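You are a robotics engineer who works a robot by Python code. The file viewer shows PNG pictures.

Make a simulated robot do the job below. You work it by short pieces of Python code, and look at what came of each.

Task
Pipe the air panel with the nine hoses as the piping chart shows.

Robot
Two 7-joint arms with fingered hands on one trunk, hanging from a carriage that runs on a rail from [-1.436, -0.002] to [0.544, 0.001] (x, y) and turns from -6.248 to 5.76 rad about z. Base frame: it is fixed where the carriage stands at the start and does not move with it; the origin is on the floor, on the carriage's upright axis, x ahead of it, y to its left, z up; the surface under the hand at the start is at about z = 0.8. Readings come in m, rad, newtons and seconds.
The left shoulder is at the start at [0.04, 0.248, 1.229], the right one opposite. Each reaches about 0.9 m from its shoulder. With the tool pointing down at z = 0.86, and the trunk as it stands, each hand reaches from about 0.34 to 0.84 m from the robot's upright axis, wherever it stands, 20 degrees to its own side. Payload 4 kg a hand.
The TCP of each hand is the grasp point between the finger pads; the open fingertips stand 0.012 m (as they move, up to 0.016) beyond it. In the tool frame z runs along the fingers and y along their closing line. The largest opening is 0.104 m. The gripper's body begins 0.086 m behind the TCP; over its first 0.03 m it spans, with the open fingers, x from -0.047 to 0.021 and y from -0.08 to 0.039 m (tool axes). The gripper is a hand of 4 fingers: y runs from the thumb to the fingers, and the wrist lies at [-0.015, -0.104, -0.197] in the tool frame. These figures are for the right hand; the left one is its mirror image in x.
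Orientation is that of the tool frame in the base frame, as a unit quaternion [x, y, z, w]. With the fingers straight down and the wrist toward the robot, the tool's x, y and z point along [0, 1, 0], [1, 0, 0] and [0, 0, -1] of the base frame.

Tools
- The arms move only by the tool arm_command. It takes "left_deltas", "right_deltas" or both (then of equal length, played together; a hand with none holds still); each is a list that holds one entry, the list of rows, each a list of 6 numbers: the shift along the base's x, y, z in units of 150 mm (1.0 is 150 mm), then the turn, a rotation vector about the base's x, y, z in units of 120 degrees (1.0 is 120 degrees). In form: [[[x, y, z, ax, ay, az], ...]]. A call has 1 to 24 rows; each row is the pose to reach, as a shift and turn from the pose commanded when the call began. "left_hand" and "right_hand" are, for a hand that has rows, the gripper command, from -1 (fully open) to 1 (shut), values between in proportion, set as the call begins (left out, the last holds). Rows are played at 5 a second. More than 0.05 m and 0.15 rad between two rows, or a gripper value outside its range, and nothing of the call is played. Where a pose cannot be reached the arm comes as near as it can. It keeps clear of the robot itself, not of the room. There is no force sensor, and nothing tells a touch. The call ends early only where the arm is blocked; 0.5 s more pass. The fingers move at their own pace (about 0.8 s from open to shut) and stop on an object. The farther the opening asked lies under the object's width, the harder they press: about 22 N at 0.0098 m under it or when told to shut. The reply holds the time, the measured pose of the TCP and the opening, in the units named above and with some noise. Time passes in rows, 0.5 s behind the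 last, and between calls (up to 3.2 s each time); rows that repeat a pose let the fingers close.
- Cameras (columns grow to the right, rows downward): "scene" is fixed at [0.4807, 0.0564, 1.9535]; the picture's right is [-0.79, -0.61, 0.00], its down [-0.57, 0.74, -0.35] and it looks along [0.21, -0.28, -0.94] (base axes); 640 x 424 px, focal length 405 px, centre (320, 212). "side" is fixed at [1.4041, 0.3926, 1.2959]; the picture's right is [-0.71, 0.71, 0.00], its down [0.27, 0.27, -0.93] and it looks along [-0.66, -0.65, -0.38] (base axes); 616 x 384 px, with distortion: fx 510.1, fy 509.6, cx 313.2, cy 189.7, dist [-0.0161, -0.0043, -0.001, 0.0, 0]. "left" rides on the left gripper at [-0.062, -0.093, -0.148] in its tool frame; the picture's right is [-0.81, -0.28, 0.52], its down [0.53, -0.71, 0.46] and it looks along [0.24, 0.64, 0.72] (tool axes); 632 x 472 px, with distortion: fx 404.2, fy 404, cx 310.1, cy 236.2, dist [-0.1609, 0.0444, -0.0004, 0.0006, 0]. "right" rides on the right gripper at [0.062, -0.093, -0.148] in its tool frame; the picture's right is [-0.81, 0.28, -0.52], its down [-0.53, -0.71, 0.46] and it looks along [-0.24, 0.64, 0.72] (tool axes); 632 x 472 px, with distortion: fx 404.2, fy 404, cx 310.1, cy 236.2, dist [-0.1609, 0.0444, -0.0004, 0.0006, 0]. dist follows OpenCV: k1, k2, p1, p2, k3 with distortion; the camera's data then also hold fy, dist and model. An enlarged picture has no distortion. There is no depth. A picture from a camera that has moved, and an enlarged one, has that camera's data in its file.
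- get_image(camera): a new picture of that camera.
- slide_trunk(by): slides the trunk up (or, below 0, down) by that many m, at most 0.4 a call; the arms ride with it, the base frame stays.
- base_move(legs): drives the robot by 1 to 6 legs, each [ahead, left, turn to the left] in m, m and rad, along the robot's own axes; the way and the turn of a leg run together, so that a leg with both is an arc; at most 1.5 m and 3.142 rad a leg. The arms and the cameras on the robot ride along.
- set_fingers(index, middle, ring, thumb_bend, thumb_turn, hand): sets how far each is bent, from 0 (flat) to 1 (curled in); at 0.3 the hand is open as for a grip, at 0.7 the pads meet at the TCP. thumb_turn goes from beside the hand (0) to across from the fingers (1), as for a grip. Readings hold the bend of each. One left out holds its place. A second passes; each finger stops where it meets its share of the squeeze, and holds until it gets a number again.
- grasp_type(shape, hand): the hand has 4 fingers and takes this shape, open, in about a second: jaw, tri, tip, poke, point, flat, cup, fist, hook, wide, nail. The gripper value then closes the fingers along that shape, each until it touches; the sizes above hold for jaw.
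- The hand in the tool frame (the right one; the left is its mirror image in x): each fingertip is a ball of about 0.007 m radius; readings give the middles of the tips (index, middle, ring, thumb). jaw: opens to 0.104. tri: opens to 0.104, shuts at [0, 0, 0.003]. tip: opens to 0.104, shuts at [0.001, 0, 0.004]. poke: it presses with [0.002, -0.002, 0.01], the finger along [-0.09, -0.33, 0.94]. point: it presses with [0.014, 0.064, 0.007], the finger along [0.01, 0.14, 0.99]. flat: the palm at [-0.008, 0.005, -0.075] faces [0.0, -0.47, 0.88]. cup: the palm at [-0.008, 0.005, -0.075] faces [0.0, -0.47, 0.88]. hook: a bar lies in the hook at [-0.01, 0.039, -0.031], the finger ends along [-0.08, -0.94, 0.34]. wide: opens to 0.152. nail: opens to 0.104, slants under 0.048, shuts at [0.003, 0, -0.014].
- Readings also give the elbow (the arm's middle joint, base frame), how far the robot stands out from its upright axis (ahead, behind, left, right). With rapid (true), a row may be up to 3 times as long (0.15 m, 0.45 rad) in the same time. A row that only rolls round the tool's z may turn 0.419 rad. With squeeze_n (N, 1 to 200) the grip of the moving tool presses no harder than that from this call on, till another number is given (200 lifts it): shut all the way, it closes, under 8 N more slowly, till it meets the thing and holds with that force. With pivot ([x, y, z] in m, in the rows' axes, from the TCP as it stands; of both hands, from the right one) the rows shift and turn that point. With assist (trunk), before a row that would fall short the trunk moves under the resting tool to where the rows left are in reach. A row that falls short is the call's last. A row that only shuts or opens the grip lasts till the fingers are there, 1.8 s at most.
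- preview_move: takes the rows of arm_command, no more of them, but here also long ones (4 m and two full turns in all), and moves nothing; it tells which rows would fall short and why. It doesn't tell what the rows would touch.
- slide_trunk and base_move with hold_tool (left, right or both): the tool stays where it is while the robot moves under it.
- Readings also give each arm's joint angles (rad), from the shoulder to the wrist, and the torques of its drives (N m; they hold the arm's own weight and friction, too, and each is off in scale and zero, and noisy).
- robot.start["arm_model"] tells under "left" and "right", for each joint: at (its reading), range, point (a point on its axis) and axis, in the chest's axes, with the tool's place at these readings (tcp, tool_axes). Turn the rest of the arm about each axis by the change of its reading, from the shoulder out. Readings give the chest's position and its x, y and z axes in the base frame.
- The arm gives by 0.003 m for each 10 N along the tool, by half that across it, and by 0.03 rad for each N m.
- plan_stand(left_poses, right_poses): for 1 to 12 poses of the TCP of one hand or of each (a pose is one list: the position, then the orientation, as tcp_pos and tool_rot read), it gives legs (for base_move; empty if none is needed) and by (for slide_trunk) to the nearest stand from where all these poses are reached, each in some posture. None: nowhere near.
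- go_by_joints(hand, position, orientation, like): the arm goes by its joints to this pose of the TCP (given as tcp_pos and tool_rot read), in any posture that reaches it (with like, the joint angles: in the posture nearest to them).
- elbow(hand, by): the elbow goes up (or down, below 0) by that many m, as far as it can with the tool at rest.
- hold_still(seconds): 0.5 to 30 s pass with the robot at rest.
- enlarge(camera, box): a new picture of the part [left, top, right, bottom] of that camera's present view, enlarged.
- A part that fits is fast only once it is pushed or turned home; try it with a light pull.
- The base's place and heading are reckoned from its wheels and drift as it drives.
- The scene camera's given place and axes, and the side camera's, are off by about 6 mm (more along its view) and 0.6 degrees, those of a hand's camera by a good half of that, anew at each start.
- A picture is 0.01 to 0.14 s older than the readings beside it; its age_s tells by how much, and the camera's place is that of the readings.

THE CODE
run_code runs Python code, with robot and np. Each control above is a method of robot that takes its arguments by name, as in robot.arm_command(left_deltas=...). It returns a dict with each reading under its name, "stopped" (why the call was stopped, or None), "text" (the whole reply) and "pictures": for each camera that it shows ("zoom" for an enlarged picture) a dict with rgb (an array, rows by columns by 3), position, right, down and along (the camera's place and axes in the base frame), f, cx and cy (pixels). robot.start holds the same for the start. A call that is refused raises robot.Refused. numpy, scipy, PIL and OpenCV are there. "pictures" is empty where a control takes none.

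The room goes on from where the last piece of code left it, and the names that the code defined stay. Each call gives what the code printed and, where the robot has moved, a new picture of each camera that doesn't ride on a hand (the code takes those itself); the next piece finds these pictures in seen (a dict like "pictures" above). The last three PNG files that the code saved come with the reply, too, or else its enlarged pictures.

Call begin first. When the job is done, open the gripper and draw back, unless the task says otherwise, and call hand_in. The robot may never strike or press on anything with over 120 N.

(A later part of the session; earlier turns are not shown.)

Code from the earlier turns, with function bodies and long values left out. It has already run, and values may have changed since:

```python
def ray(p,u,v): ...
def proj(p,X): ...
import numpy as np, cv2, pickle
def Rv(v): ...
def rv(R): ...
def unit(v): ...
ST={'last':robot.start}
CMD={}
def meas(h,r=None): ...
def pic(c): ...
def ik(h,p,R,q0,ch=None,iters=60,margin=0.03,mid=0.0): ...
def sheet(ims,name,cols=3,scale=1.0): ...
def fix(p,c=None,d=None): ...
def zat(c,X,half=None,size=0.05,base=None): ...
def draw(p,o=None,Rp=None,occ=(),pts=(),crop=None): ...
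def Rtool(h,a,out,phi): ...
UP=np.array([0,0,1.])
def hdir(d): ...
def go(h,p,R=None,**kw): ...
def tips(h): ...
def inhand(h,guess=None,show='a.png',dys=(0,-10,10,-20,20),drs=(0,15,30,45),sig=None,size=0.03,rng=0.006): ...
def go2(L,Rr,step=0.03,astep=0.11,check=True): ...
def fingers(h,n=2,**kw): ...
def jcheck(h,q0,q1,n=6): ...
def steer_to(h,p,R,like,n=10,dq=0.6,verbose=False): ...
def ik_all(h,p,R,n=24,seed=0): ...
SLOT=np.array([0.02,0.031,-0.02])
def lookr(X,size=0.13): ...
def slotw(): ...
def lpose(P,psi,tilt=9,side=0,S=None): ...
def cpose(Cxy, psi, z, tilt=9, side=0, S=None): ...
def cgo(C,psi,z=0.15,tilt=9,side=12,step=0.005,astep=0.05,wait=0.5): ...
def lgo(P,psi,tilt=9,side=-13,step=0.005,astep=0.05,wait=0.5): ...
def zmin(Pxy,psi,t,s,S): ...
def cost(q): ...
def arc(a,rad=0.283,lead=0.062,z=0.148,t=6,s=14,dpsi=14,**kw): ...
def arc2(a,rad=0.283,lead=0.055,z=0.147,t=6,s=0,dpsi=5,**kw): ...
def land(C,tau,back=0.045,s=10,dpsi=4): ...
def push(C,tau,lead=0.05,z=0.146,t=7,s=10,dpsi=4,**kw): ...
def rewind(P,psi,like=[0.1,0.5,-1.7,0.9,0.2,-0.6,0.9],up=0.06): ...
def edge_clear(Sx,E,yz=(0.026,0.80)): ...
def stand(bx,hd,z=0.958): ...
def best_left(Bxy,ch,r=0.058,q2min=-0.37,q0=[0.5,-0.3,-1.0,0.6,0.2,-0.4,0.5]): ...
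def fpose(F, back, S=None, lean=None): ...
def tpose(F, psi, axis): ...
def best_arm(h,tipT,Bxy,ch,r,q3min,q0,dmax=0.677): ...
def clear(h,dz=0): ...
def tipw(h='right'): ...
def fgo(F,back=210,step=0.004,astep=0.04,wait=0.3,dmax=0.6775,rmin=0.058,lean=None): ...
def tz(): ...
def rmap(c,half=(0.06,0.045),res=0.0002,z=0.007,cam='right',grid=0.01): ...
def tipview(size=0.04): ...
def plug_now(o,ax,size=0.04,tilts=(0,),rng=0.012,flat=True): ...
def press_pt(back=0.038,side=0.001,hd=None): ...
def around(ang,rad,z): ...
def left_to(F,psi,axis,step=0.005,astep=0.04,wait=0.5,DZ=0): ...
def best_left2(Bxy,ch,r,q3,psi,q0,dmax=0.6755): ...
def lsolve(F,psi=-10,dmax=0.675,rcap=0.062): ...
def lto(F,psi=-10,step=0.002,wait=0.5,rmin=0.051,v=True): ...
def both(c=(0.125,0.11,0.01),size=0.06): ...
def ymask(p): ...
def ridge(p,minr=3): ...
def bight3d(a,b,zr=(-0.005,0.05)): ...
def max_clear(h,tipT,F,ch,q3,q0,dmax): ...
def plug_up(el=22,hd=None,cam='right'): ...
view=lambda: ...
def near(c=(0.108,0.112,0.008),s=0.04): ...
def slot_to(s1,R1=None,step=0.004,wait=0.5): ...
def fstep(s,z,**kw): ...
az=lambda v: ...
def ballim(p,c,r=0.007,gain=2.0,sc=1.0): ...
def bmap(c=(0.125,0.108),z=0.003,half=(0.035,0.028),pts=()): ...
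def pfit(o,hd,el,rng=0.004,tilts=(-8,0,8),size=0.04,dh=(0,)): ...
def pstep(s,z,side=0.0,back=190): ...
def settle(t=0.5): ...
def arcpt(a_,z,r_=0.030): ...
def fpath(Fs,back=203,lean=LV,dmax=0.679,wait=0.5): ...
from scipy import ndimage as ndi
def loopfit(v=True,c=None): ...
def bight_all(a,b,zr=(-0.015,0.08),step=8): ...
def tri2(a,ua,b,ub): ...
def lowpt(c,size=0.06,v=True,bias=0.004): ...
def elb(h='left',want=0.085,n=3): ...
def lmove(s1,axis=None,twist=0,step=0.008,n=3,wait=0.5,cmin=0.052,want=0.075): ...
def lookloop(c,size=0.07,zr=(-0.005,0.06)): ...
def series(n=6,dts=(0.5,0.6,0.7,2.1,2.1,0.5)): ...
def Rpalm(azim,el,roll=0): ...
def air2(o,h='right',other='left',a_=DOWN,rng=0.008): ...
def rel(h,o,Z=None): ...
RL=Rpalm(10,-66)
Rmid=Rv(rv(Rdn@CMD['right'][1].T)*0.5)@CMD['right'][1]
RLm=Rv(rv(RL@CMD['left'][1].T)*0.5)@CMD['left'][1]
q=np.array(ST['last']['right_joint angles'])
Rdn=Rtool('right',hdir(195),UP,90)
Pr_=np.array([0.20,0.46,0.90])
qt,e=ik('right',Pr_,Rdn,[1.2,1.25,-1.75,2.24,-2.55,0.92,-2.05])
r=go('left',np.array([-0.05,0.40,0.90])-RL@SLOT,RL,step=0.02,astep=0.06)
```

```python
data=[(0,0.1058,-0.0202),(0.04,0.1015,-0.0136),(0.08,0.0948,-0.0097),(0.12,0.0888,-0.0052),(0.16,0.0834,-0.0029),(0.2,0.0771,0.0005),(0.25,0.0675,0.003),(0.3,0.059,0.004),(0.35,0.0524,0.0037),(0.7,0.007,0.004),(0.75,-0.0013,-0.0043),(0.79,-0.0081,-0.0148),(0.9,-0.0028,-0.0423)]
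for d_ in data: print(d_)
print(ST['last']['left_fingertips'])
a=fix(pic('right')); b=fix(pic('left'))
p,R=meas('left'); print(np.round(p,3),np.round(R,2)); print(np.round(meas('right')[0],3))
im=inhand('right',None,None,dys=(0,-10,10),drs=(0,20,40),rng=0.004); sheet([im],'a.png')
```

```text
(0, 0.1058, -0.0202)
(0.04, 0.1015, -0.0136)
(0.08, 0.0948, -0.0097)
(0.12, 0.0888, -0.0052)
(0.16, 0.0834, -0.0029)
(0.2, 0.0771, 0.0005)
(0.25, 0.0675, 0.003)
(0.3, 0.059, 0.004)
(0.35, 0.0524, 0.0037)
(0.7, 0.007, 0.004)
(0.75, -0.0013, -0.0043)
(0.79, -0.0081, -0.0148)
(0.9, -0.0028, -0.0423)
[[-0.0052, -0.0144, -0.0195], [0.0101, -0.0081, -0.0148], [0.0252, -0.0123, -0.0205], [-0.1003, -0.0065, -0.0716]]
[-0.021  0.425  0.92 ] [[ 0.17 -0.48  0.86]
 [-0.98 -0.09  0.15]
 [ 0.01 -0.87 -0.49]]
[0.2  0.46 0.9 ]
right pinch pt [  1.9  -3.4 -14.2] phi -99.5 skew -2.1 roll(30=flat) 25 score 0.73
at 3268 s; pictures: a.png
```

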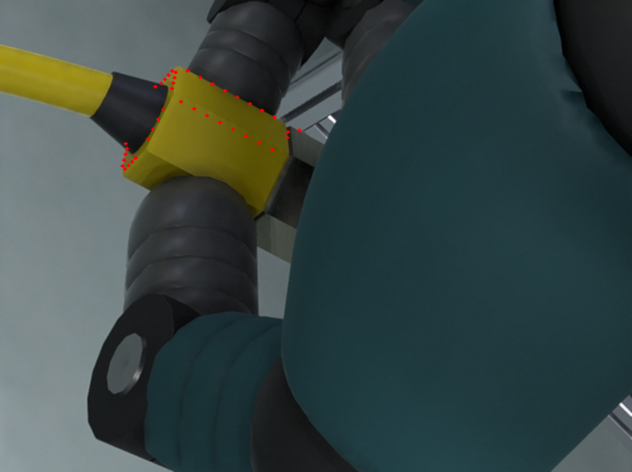

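```python
Rdn=Rtool('right',hdir(190),UP,90)
r=go('right',np.array([0.12,0.47,0.95]),Rdn,step=0.02); print(r['right_joint angles'])
r=go('right',np.array([0.05,0.475,0.965]),Rdn,step=0.015); print(r['right_joint angles']); settle(1.5)
sheet([pic('left'),pic('right')],'a.png')
```

```text
[0.956, 1.007, -1.292, 2.269, -2.571, 1.311, -1.955]
[1.014, 0.773, -1.306, 2.19, -2.58, 1.466, -1.906]
at 3273 s; pictures: scene, side, a.png
```

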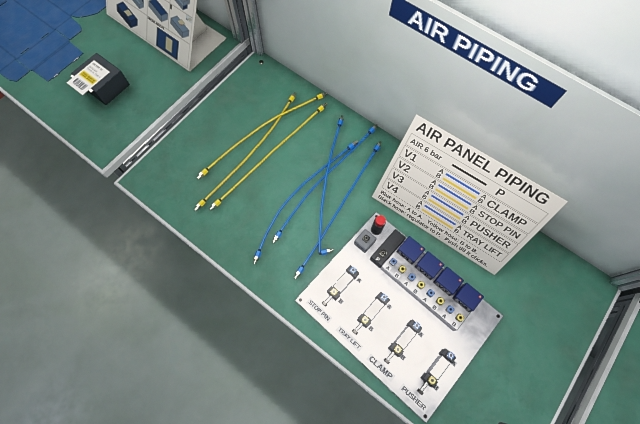

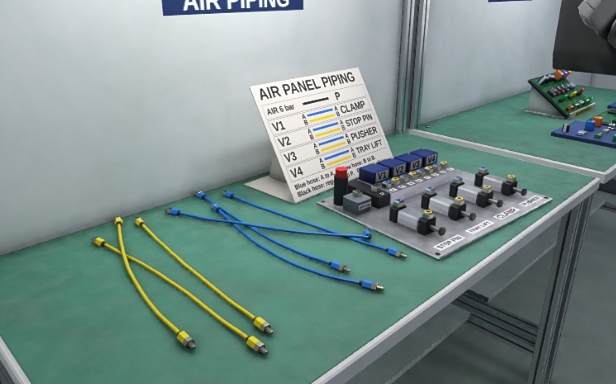

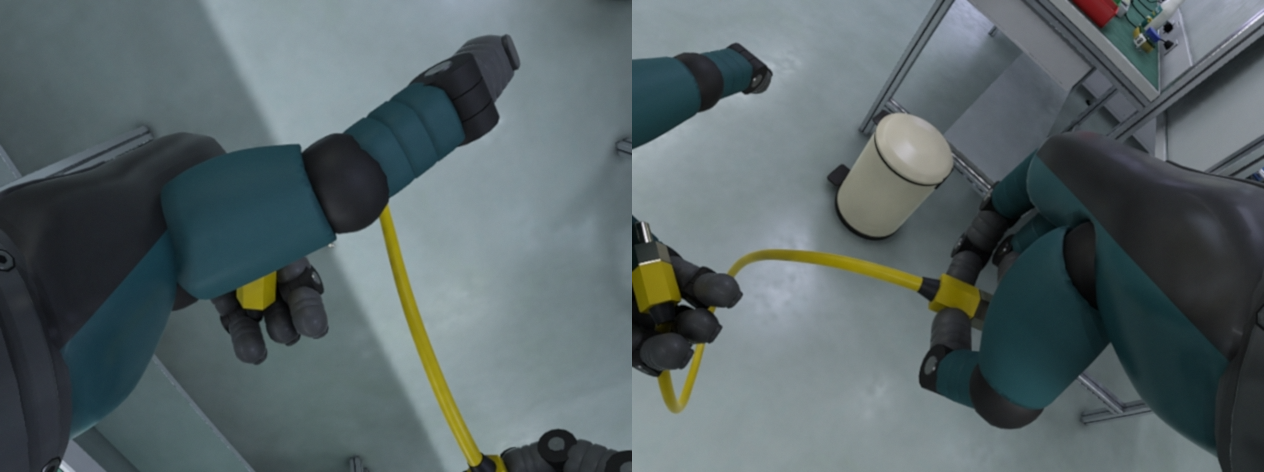

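```python
def hose3d(a,b,dr=(0.10,0.40),step=6,minr=2):
    P_,_=ridge(a,minr); _,db=ridge(b,minr); out=[]
    for u_,v_ in P_[::step]:
        o,d=ray(a,u_,v_); d=unit(d); ts=np.arange(dr[0],dr[1],0.0005); X=o+d*ts[:,None]; front=(X-b['position'])@np.array(b['along'])>0.03; uv=proj(b,X).round().astype(int)
        ok=front&(uv[:,0]>=0)&(uv[:,0]<db.shape[1])&(uv[:,1]>=0)&(uv[:,1]<db.shape[0]); s=np.zeros(len(ts)); s[ok]=db[uv[ok,1],uv[ok,0]]; s=ndi.gaussian_filter1d(s,2)
        for i in range(1,len(s)-1):
            if s[i]>2 and s[i]>=s[i-1] and s[i]>s[i+1]: out.append(np.r_[X[i],2*s[i]/b['f']*np.linalg.norm(X[i]-b['position'])])
    return np.array(out)
a=fix(pic('right')); b=fix(pic('left')); H_=hose3d(a,b); H_=H_[(H_[:,3]<0.008)&(H_[:,3]>0.004)]; H_=H_[np.argsort(-H_[:,0])]
p,R=meas('left'); PIPw=p+R@np.array([0.0,0.028,-0.026]); print(PIPw); print(np.round(H_[::2,:3]-PIPw,3))
sheet([draw(a,pts=list(H_[:,:3])+[PIPw]),draw(b,pts=list(H_[:,:3])+[PIPw])],'a.png')
```

```text
[-0.057   0.4186  0.9083]
[[ 0.097  0.053  0.062]
 [ 0.085  0.053  0.065]
 [ 0.083  0.053  0.067]
 [ 0.08   0.053  0.066]
 [ 0.077  0.053  0.063]
 [ 0.072  0.053  0.061]
 [ 0.068  0.053  0.058]
 [ 0.061  0.053  0.052]
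 [ 0.057  0.053  0.048]
 [ 0.054  0.053  0.044]
 [ 0.05   0.054  0.041]
 [ 0.045  0.054  0.034]
 [ 0.042  0.055  0.03 ]
 [ 0.039  0.055  0.027]
 [ 0.034  0.056  0.018]
 [ 0.028  0.057  0.007]
 [ 0.02   0.06  -0.011]
 [ 0.009 -0.012  0.021]
 [ 0.008 -0.01   0.023]
 [ 0.007 -0.008  0.027]]
at 3276 s; pictures: a.png
```

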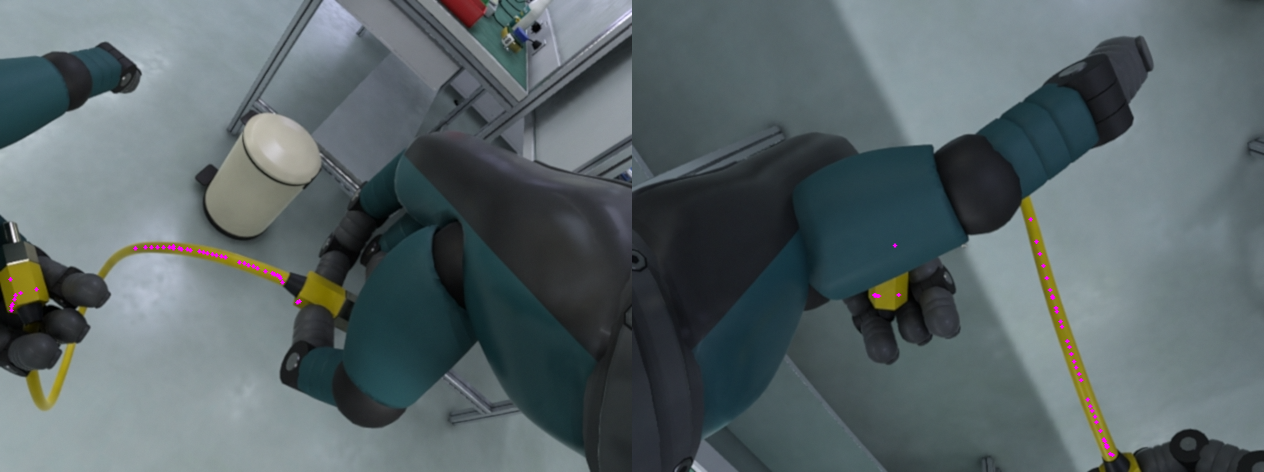

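```python
print(fingers('left',2,index=0.1),ST['last']['left_bend'])
x,R=CMD['right']; x0r=x.copy()
r=go('right',x0r+[-0.022,-0.01,0.022],R,step=0.01); ims=[pic('left'),pic('right')]
r=go('right',x0r+[-0.022,-0.045,0.022],R,step=0.008); settle(1); print(r['right_joint angles'])
a=fix(pic('right')); b=fix(pic('left')); H_=hose3d(a,b); H_=H_[(H_[:,3]<0.008)&(H_[:,3]>0.004)]; H_=H_[np.argsort(-H_[:,0])]; print(np.round(H_[::2,:3]-PIPw,3))
sheet(ims+[draw(b,pts=[PIPw]),draw(a,pts=[PIPw])],'a.png',cols=2)
```

```text
[[-0.0087  0.074  -0.0061]
 [ 0.0101 -0.0081 -0.0148]
 [ 0.0252 -0.0123 -0.0205]
 [-0.1003 -0.0065 -0.0716]] [0.21, 0.79, 0.8, 0.4, 0.04]
[1.033, 0.721, -1.316, 2.307, -2.583, 1.609, -1.817]
[[ 0.052  0.006  0.079]
 [ 0.05   0.005  0.078]
 [ 0.047  0.005  0.076]
 [ 0.044  0.005  0.075]
 [ 0.041  0.005  0.073]
 [ 0.037  0.005  0.069]
 [ 0.032  0.005  0.064]
 [ 0.029  0.005  0.062]
 [ 0.028 -0.025 -0.02 ]
 [ 0.027 -0.024 -0.017]
 [ 0.026 -0.024 -0.015]
 [ 0.021  0.006  0.054]
 [ 0.016  0.007  0.048]
 [ 0.009  0.007  0.042]
 [ 0.006 -0.006  0.027]
 [ 0.001  0.005  0.039]]
at 3287 s; pictures: scene, side, a.png
```

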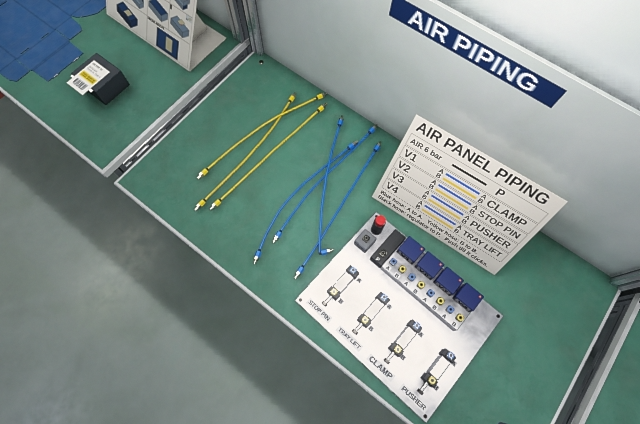

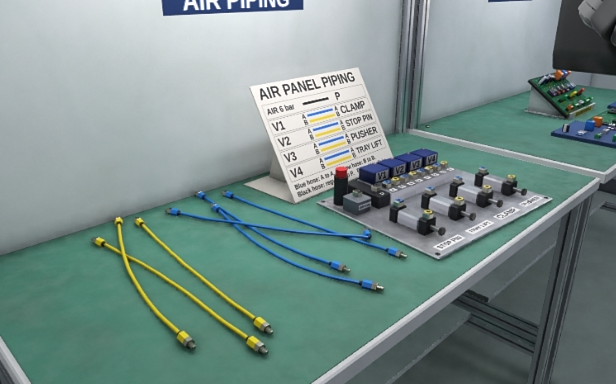

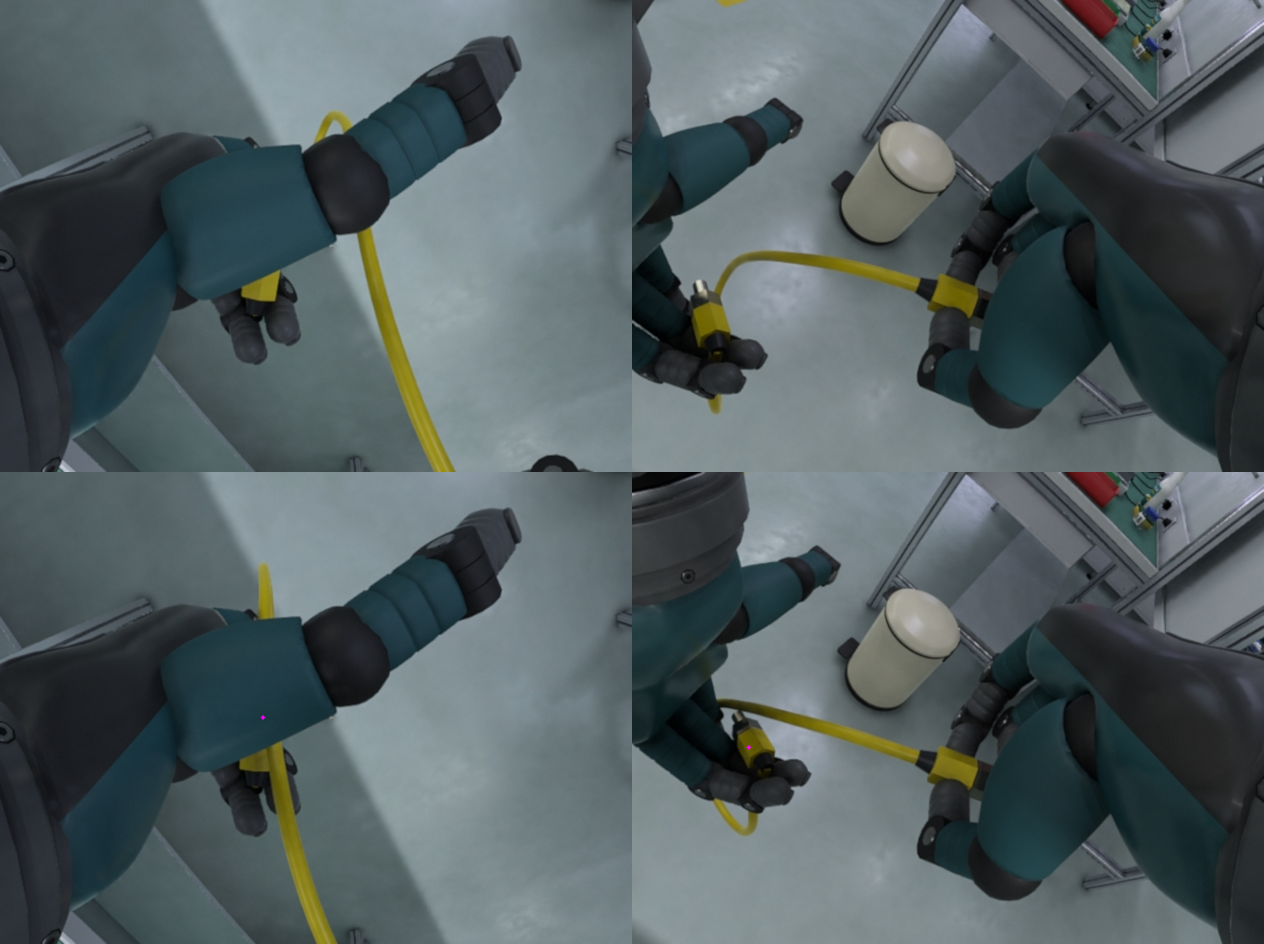

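```python
r=go('right',x0r+[-0.015,-0.025,0.022],R,step=0.01)
print(fingers('left',2,index=0.0),ST['last']['left_bend'])
r=go('right',x0r+[0.02,-0.025,0.018],R,step=0.01); settle(1); ims=[zat('right',PIPw+[0.01,0,-0.01],size=0.06)]
r=go('right',x0r+[0.02,-0.056,0.018],R,step=0.006); settle(1); print(r['right_joint angles'])
a=fix(pic('right')); b=fix(pic('left')); H_=hose3d(a,b); H_=H_[(H_[:,3]<0.008)&(H_[:,3]>0.004)]; H_=H_[np.argsort(-H_[:,0])]; print(np.round(H_[::2,:3]-PIPw,3))
sheet(ims+[zat('right',PIPw+[0.01,0,-0.01],size=0.06),draw(b,pts=[PIPw]),draw(a,pts=[PIPw]+list(tips('left')))],'a.png',cols=2)
```

```text
[[-0.0115  0.0958 -0.0249]
 [ 0.0101 -0.0081 -0.0148]
 [ 0.0252 -0.0123 -0.0205]
 [-0.1003 -0.0065 -0.0716]] [0.0, 0.79, 0.8, 0.41, 0.04]
[1.004, 0.88, -1.307, 2.4, -2.578, 1.541, -1.833]
[[ 0.087 -0.004  0.054]
 [ 0.085  0.006 -0.092]
 [ 0.084  0.004 -0.101]
 [ 0.084  0.002 -0.107]
 [ 0.082 -0.001 -0.117]
 [ 0.08  -0.002  0.032]
 [ 0.079 -0.002  0.029]
 [ 0.079 -0.002  0.025]
 [ 0.078  0.007 -0.035]
 [ 0.078 -0.001  0.019]
 [ 0.077  0.001  0.009]
 [ 0.076  0.004 -0.009]
 [ 0.067 -0.04  -0.082]
 [ 0.022 -0.023 -0.01 ]
 [ 0.007 -0.003  0.025]
 [ 0.004 -0.004  0.03 ]]
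at 3298 s; pictures: scene, side, a.png
```

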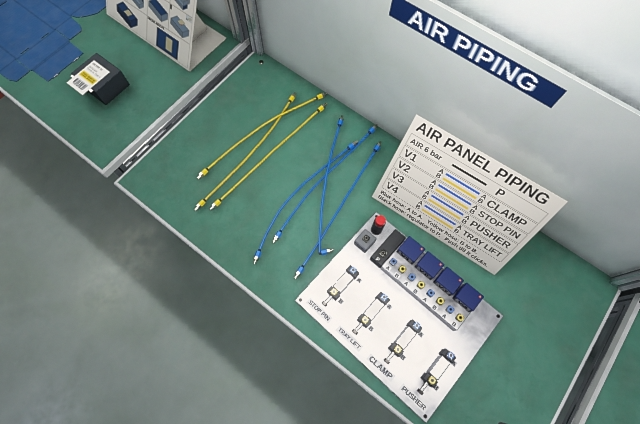

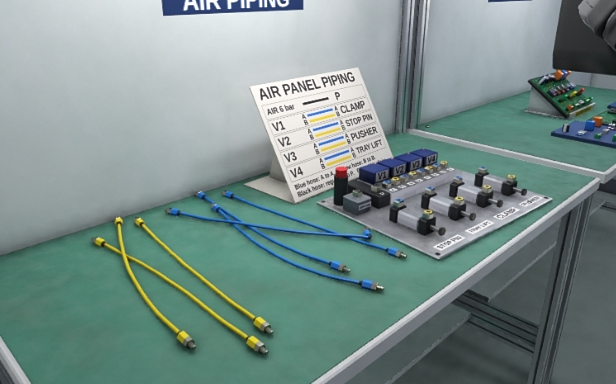

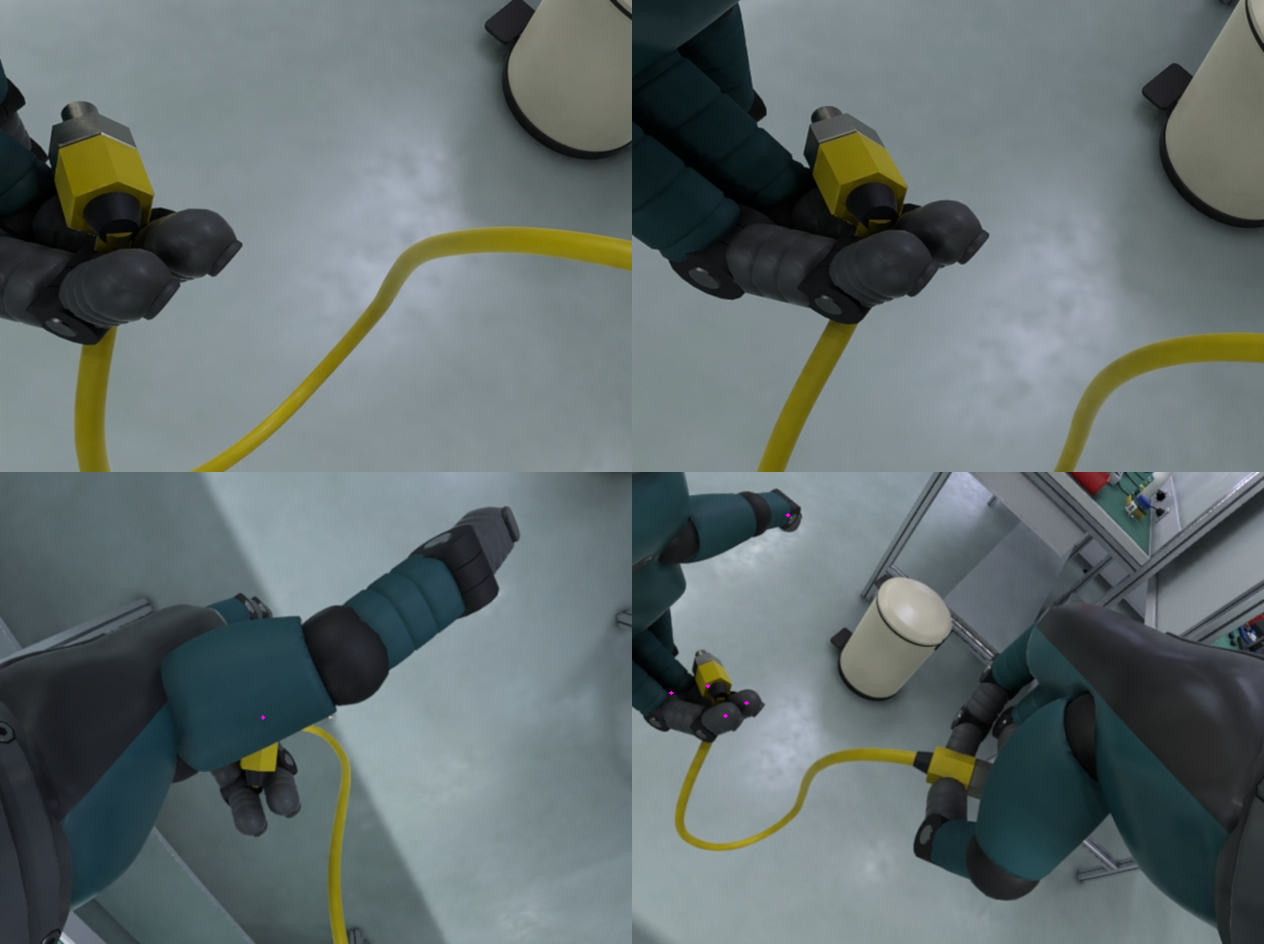

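```python
def hlook(size=0.06):
    a=fix(pic('right')); b=fix(pic('left')); H_=hose3d(a,b,step=3)
    if len(H_):
        H_=H_[(H_[:,3]<0.008)&(H_[:,3]>0.004)]; H_=H_[np.argsort(-H_[:,2])]; print(np.round(H_[::3,:3]-PIPw,3).tolist())
    return [zat('right',PIPw+[0.01,0,-0.01],size=size),draw(b,pts=[PIPw])]
ims=[]
for d_ in ([-0.015,-0.045,0.012],[-0.045,-0.047,0.012]):
    r=go('right',x0r+d_,R,step=0.006); settle(1); ims+=hlook()
sheet(ims,'a.png',cols=2)
```

```text
[[0.068, 0.002, 0.069], [0.066, 0.0, 0.066], [0.064, -0.001, 0.065], [0.062, -0.003, 0.062], [0.059, -0.005, 0.06], [0.057, -0.007, 0.057], [0.055, -0.009, 0.055], [0.052, -0.011, 0.052], [0.051, -0.014, 0.049], [0.05, -0.015, 0.047], [0.047, -0.019, 0.042], [0.045, -0.023, 0.038], [0.043, -0.025, 0.035], [0.043, -0.027, 0.033], [0.04, -0.033, 0.027], [0.04, -0.034, 0.026], [0.007, -0.005, 0.024], [0.024, -0.042, 0.023], [0.024, -0.043, 0.021], [0.039, -0.039, 0.02], [0.039, -0.04, 0.019], [0.038, -0.042, 0.017], [0.024, -0.048, 0.016], [0.024, -0.049, 0.015], [0.037, -0.047, 0.011], [0.024, -0.055, 0.008], [0.037, -0.052, 0.006], [0.037, -0.053, 0.005], [0.024, -0.059, 0.004], [0.036, -0.057, 0.001], [0.036, -0.06, -0.003], [0.025, -0.066, -0.005], [0.025, -0.067, -0.007], [0.025, -0.069, -0.008], [0.025, -0.071, -0.011], [0.025, -0.072, -0.013], [0.036, -0.073, -0.017], [0.036, -0.075, -0.019], [0.036, -0.079, -0.023], [0.038, -0.019, -0.027], [0.038, -0.02, -0.029], [0.035, -0.088, -0.034], [0.035, -0.091, -0.039], [0.035, -0.093, -0.041]]
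[[0.05, 0.008, 0.081], [0.052, 0.01, 0.081], [0.038, 0.003, 0.074], [0.038, 0.002, 0.072], [0.035, 0.002, 0.07], [0.034, 0.001, 0.069], [0.033, 0.0, 0.068], [0.031, -0.001, 0.066], [0.029, -0.002, 0.064], [0.026, -0.004, 0.062], [0.023, -0.005, 0.06], [0.021, -0.007, 0.058], [0.018, -0.009, 0.055], [0.017, -0.01, 0.053], [0.015, -0.012, 0.051], [0.013, -0.013, 0.049], [0.002, -0.015, 0.047], [0.003, -0.015, 0.046], [0.008, -0.015, 0.045], [0.004, -0.016, 0.044], [0.006, -0.017, 0.043], [0.005, -0.019, 0.04], [0.005, -0.021, 0.037], [0.002, -0.023, 0.034], [0.007, -0.006, 0.023], [0.012, -0.001, 0.02], [0.017, -0.034, 0.015], [0.015, -0.037, 0.011], [0.013, -0.039, 0.008]]
at 3308 s; pictures: scene, side, a.png
```

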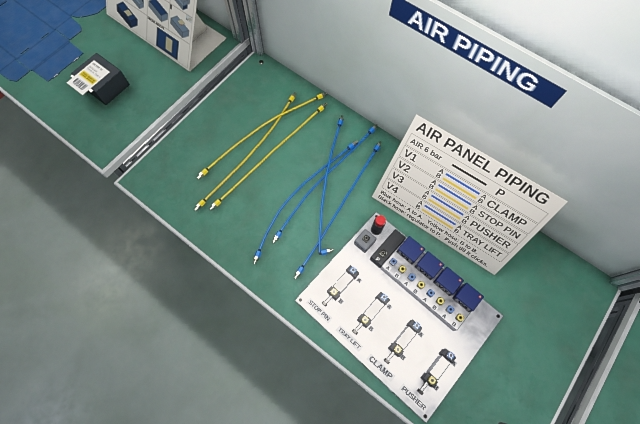

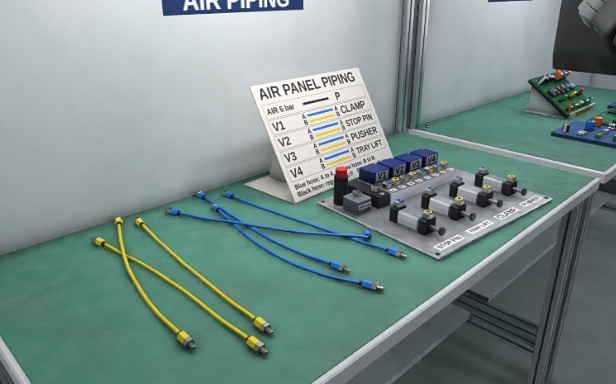

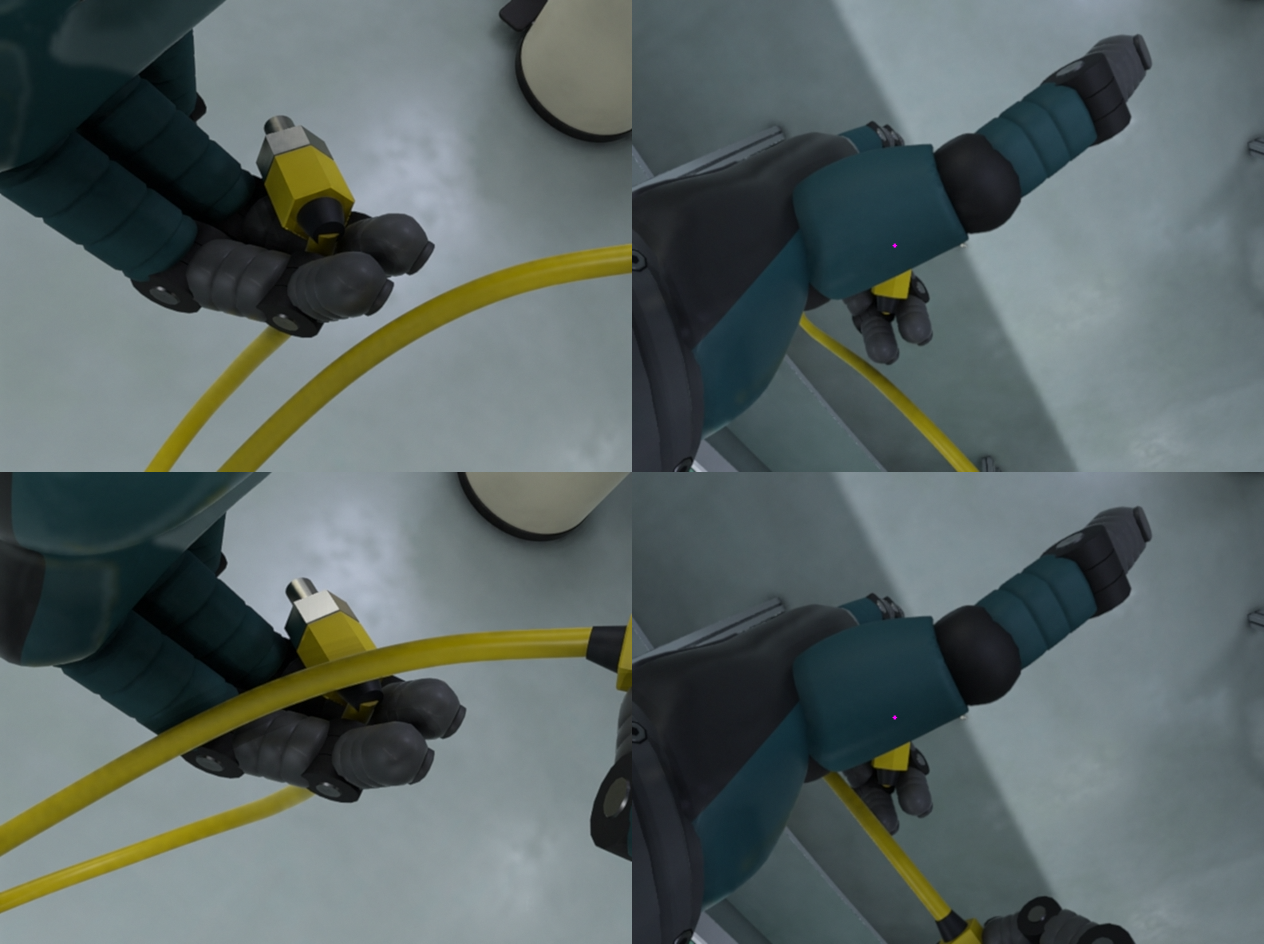

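```python
r=go('right',x0r+[-0.01,-0.047,0.015],R,step=0.01)
r=go('right',x0r+[0.04,-0.03,0.018],R,step=0.01)
R2=Rtool('right',hdir(222),UP,90)
r=go('right',x0r+[0.035,0.01,0.0],R2,step=0.01,astep=0.05); print(r['right_joint angles']); settle(1); ims=hlook(0.08)
sheet(ims+[pic('right')],'a.png',cols=2)
```

```text
[1.051, 1.004, -1.293, 2.142, -2.199, 0.993, -2.615]
[[0.118, 0.037, 0.049], [0.118, 0.034, 0.048], [0.116, 0.032, 0.045], [0.115, 0.029, 0.042], [0.114, 0.026, 0.039], [0.113, 0.023, 0.035], [0.112, 0.02, 0.032], [0.112, 0.018, 0.029], [0.112, 0.015, 0.026], [0.007, -0.003, 0.024], [0.111, 0.013, 0.023], [0.111, 0.012, 0.022], [0.01, -0.0, 0.02], [0.012, -0.001, 0.017], [0.111, 0.006, 0.014], [0.111, 0.003, 0.01], [0.112, -0.001, 0.005], [0.112, -0.005, -0.0], [0.113, -0.007, -0.003], [0.113, -0.008, -0.006], [0.021, -0.019, -0.008], [0.114, -0.012, -0.011], [0.114, -0.014, -0.014], [0.115, -0.015, -0.016], [0.025, -0.026, -0.018], [0.116, -0.018, -0.02], [0.116, -0.02, -0.024], [0.117, -0.023, -0.028], [0.118, -0.025, -0.032], [0.119, -0.03, -0.04], [0.12, -0.033, -0.045], [0.041, -0.044, -0.052], [0.121, -0.039, -0.056], [0.121, -0.042, -0.061], [0.122, -0.046, -0.068], [0.122, -0.049, -0.075], [0.12, -0.054, -0.087]]
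at 3318 s; pictures: scene, side, a.png
```

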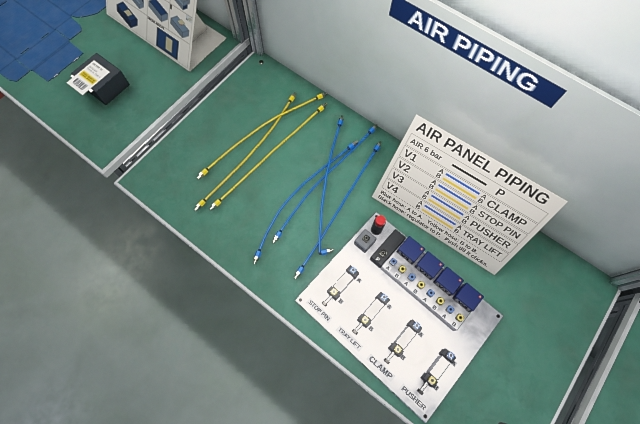

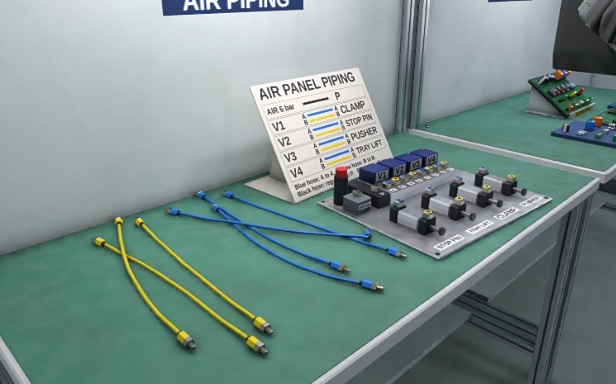

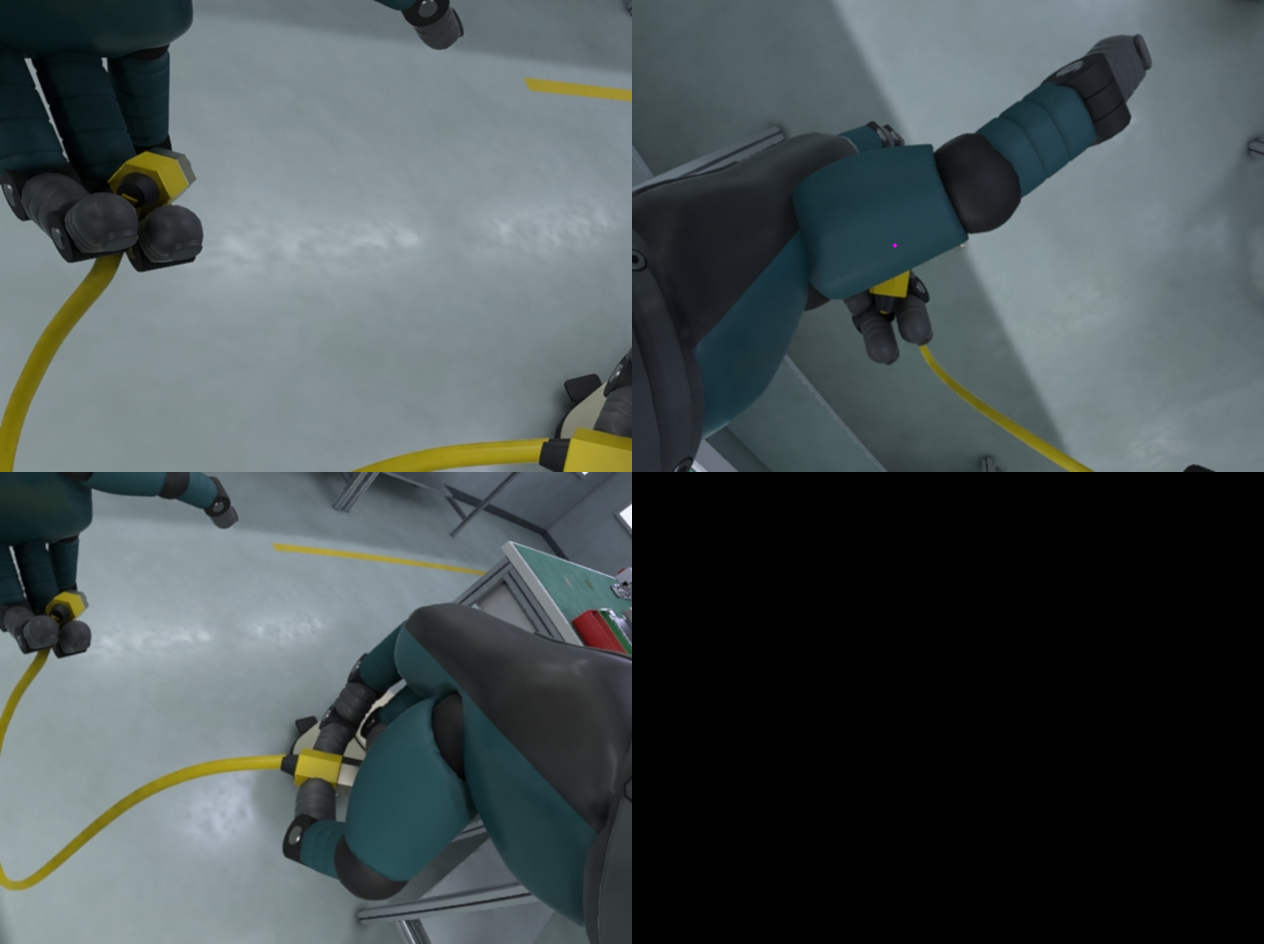

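```python
def hlook(size=0.06,v=True):
    a=fix(pic('right')); b=fix(pic('left')); H_=hose3d(a,b,step=3)
    if len(H_) and v:
        H_=H_[(H_[:,3]<0.008)&(H_[:,3]>0.004)]; H_=H_[np.argsort(-H_[:,2])]; print(np.round(H_[::6,:3]-PIPw,3).tolist())
    return [zat('right',PIPw+[0.01,0,-0.01],size=size),draw(b,pts=[PIPw])]
ims=[]
for d_ in ([-0.005,0.028,0.0],[-0.04,0.030,0.0]):
    r=go('right',x0r+d_,R2,step=0.007); settle(1); ims+=hlook(0.07)
sheet(ims,'a.png',cols=2); print(r['right_joint angles'])
```

```text
[[0.025, 0.07, 0.118], [0.095, 0.074, 0.072], [0.087, 0.07, 0.064], [0.085, 0.065, 0.058], [0.083, 0.061, 0.053], [0.081, 0.056, 0.048], [0.08, 0.05, 0.043], [0.078, 0.043, 0.034], [0.078, 0.038, 0.027], [0.006, -0.005, 0.025], [0.078, 0.034, 0.023], [0.011, 0.0, 0.019], [0.08, 0.028, 0.015], [0.081, 0.022, 0.007], [0.084, 0.017, -0.002], [0.022, -0.02, -0.009], [0.088, 0.009, -0.013], [0.091, 0.006, -0.019], [0.095, -0.0, -0.03], [0.099, -0.006, -0.039], [0.104, -0.012, -0.052], [0.109, -0.022, -0.071], [0.111, -0.032, -0.098], [0.103, -0.041, -0.12]]
[[-0.001, 0.069, 0.123], [-0.003, 0.066, 0.121], [0.052, 0.071, 0.063], [0.051, 0.066, 0.057], [0.049, 0.061, 0.052], [0.047, 0.056, 0.045], [0.047, 0.05, 0.039], [0.047, 0.044, 0.031], [0.006, -0.002, 0.027], [0.007, -0.001, 0.026], [0.048, 0.038, 0.023], [0.048, 0.036, 0.02], [0.012, -0.001, 0.016], [0.055, 0.024, 0.002], [0.059, 0.019, -0.008], [0.024, -0.025, -0.014], [0.068, 0.01, -0.023], [0.075, 0.004, -0.035], [0.082, -0.001, -0.048], [0.043, -0.04, -0.053], [0.088, -0.007, -0.061], [0.064, -0.039, -0.084], [0.079, -0.036, -0.134]]
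[1.089, 0.754, -1.316, 2.002, -2.271, 1.082, -2.536]
at 3328 s; pictures: scene, side, a.png
```

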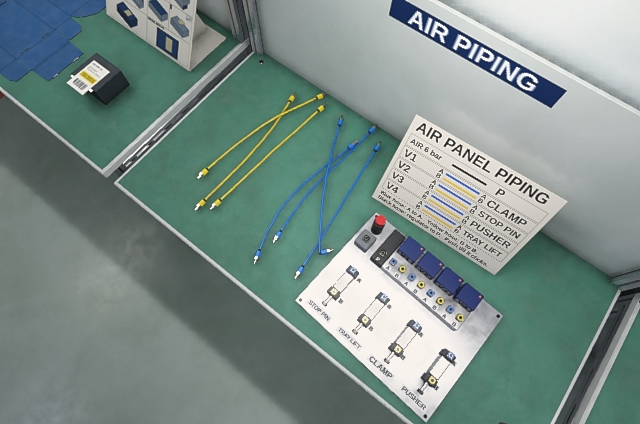

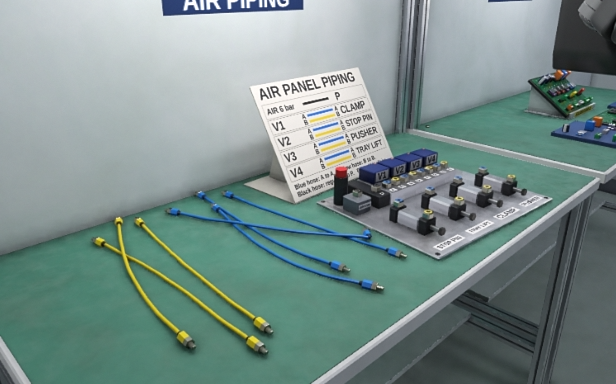

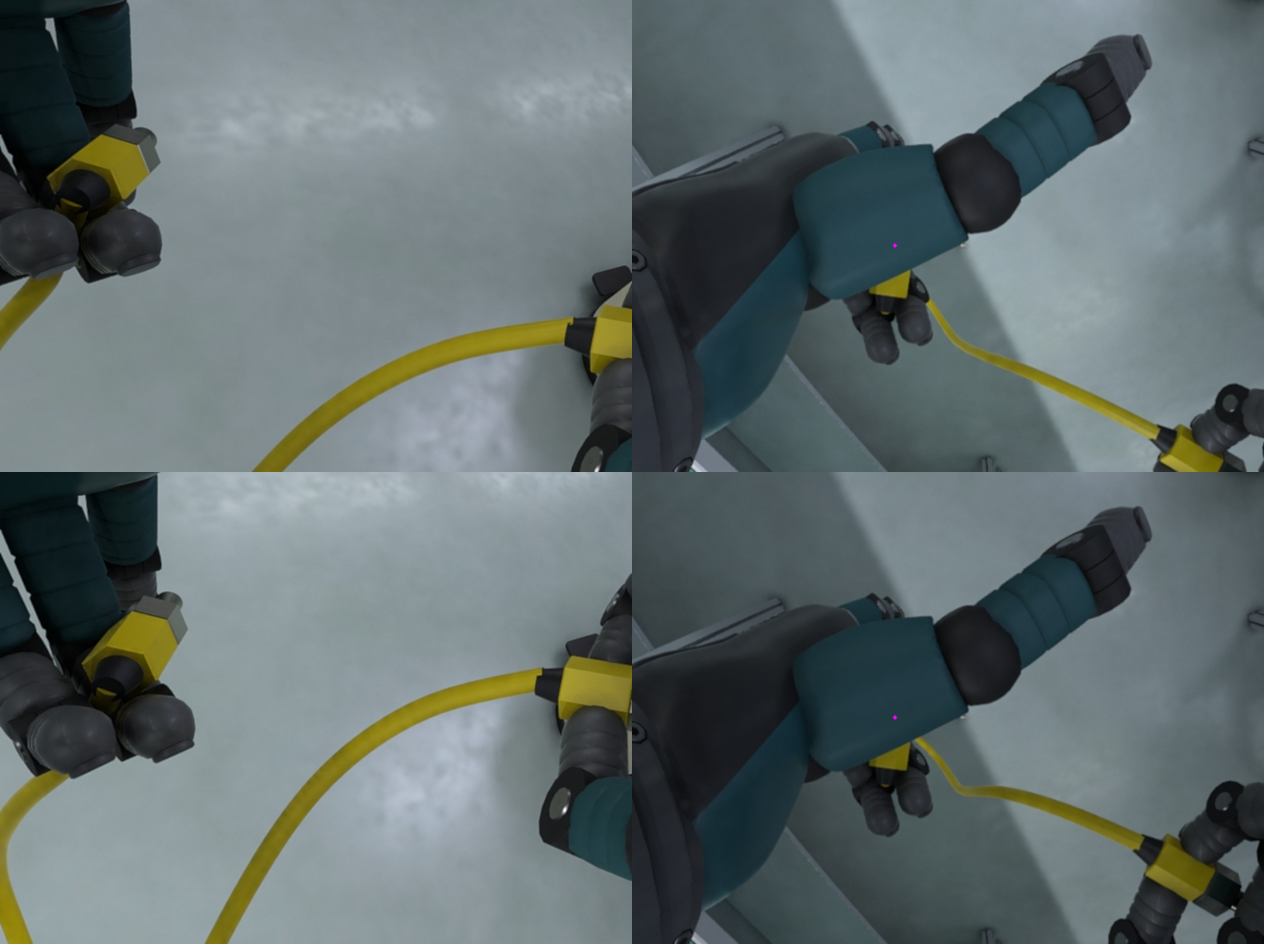

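```python
ims=[]
for d_ in ([-0.068,0.020,0.0],[-0.085,0.010,0.0]):
    r=go('right',x0r+d_,R2,step=0.005); settle(1); ims+=hlook(0.06)
sheet(ims,'a.png',cols=2); print(r['right_joint angles'])
```

```text
[[-0.021, 0.063, 0.129], [0.031, 0.067, 0.072], [0.023, 0.061, 0.063], [0.024, 0.058, 0.057], [0.022, 0.052, 0.05], [0.021, 0.047, 0.045], [0.02, 0.043, 0.04], [0.02, 0.039, 0.036], [0.006, -0.004, 0.027], [0.007, -0.004, 0.025], [0.023, 0.028, 0.021], [0.024, 0.026, 0.018], [0.027, 0.021, 0.012], [0.043, 0.005, -0.014], [0.05, 0.001, -0.025], [0.057, -0.002, -0.038], [0.039, -0.041, -0.048], [0.066, -0.008, -0.056]]
[[0.017, 0.065, 0.08], [0.016, 0.055, 0.069], [0.008, 0.047, 0.059], [0.006, 0.039, 0.05], [0.005, 0.034, 0.044], [0.005, 0.029, 0.038], [0.006, 0.023, 0.031], [0.008, 0.02, 0.027], [0.009, -0.003, 0.022], [0.011, 0.014, 0.018]]
[1.093, 0.639, -1.34, 2.002, -2.347, 1.15, -2.436]
at 3337 s; pictures: scene, side, a.png
```

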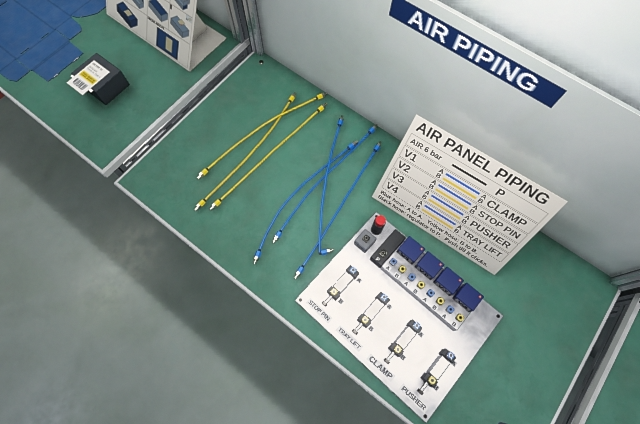

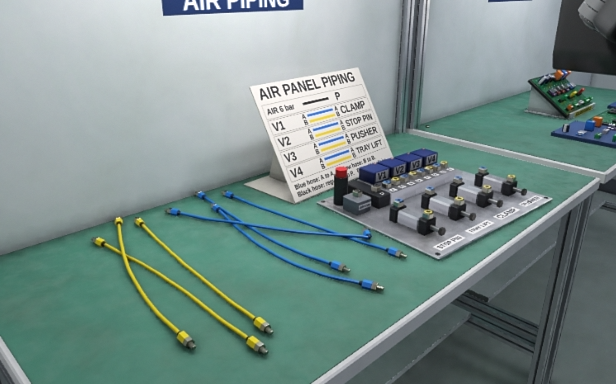

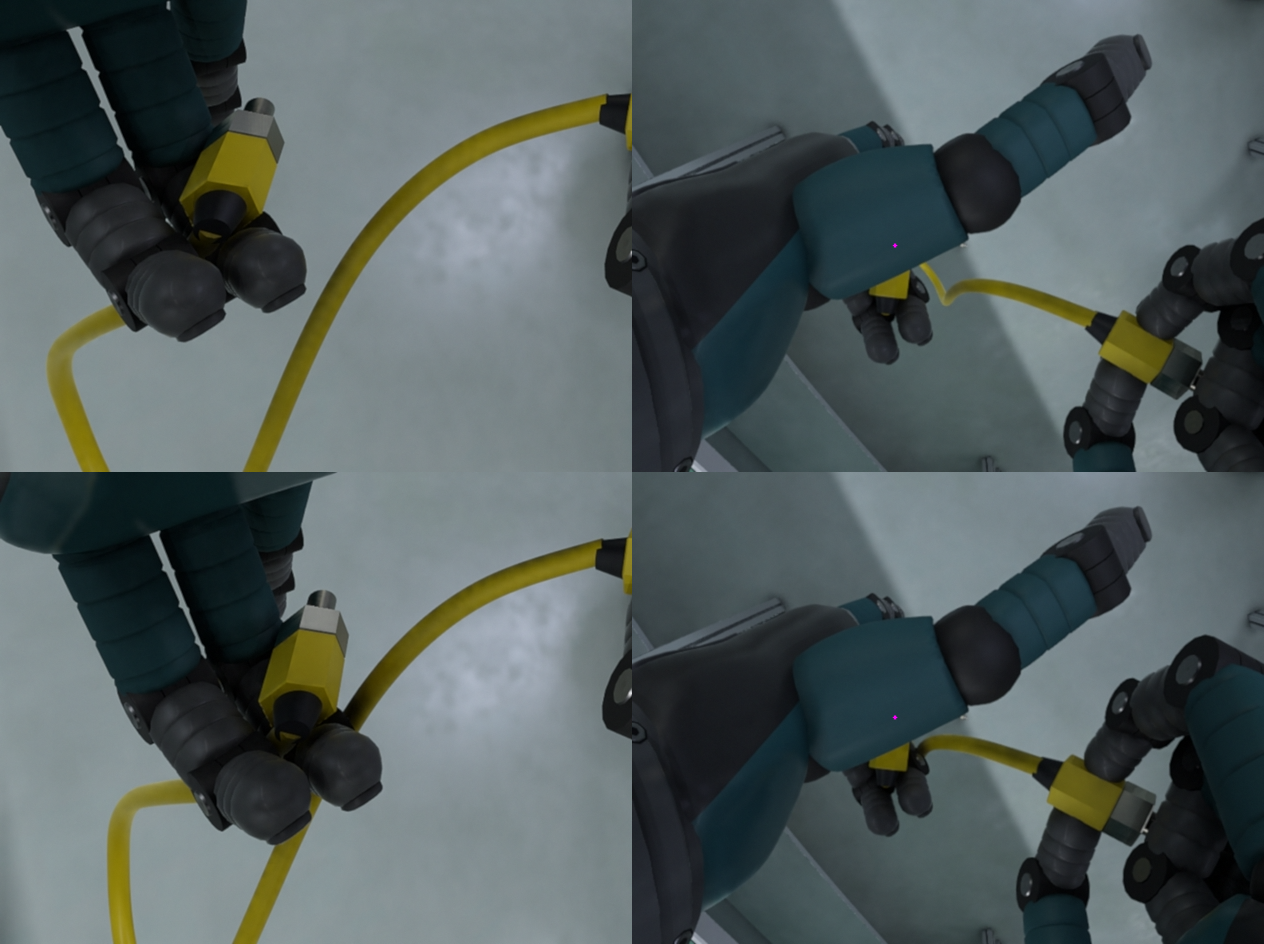

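```python
r=go('right',x0r+[-0.095,0.005,0.0],R2,step=0.004); settle(1); ims=hlook(0.05,False)
for b_ in (0.3,0.55,0.8):
    T_=fingers('left',1,index=b_); print(T_[0],ST['last']['left_bend'])
T_=fingers('left',2,index=0.8); print(T_[0],ST['last']['left_bend'])
ims+=hlook(0.05,False)
sheet(ims,'a.png',cols=2)
```

```text
[-0.0079  0.082  -0.011 ] [0.12, 0.79, 0.8, 0.41, 0.04]
[-0.0057  0.0404  0.0065] [0.43, 0.79, 0.8, 0.41, 0.04]
[-0.0075  0.0021 -0.0003] [0.73, 0.8, 0.81, 0.41, 0.04]
[-0.0044 -0.0087 -0.011 ] [0.78, 0.8, 0.81, 0.41, 0.04]
at 3349 s; pictures: scene, side, a.png
```

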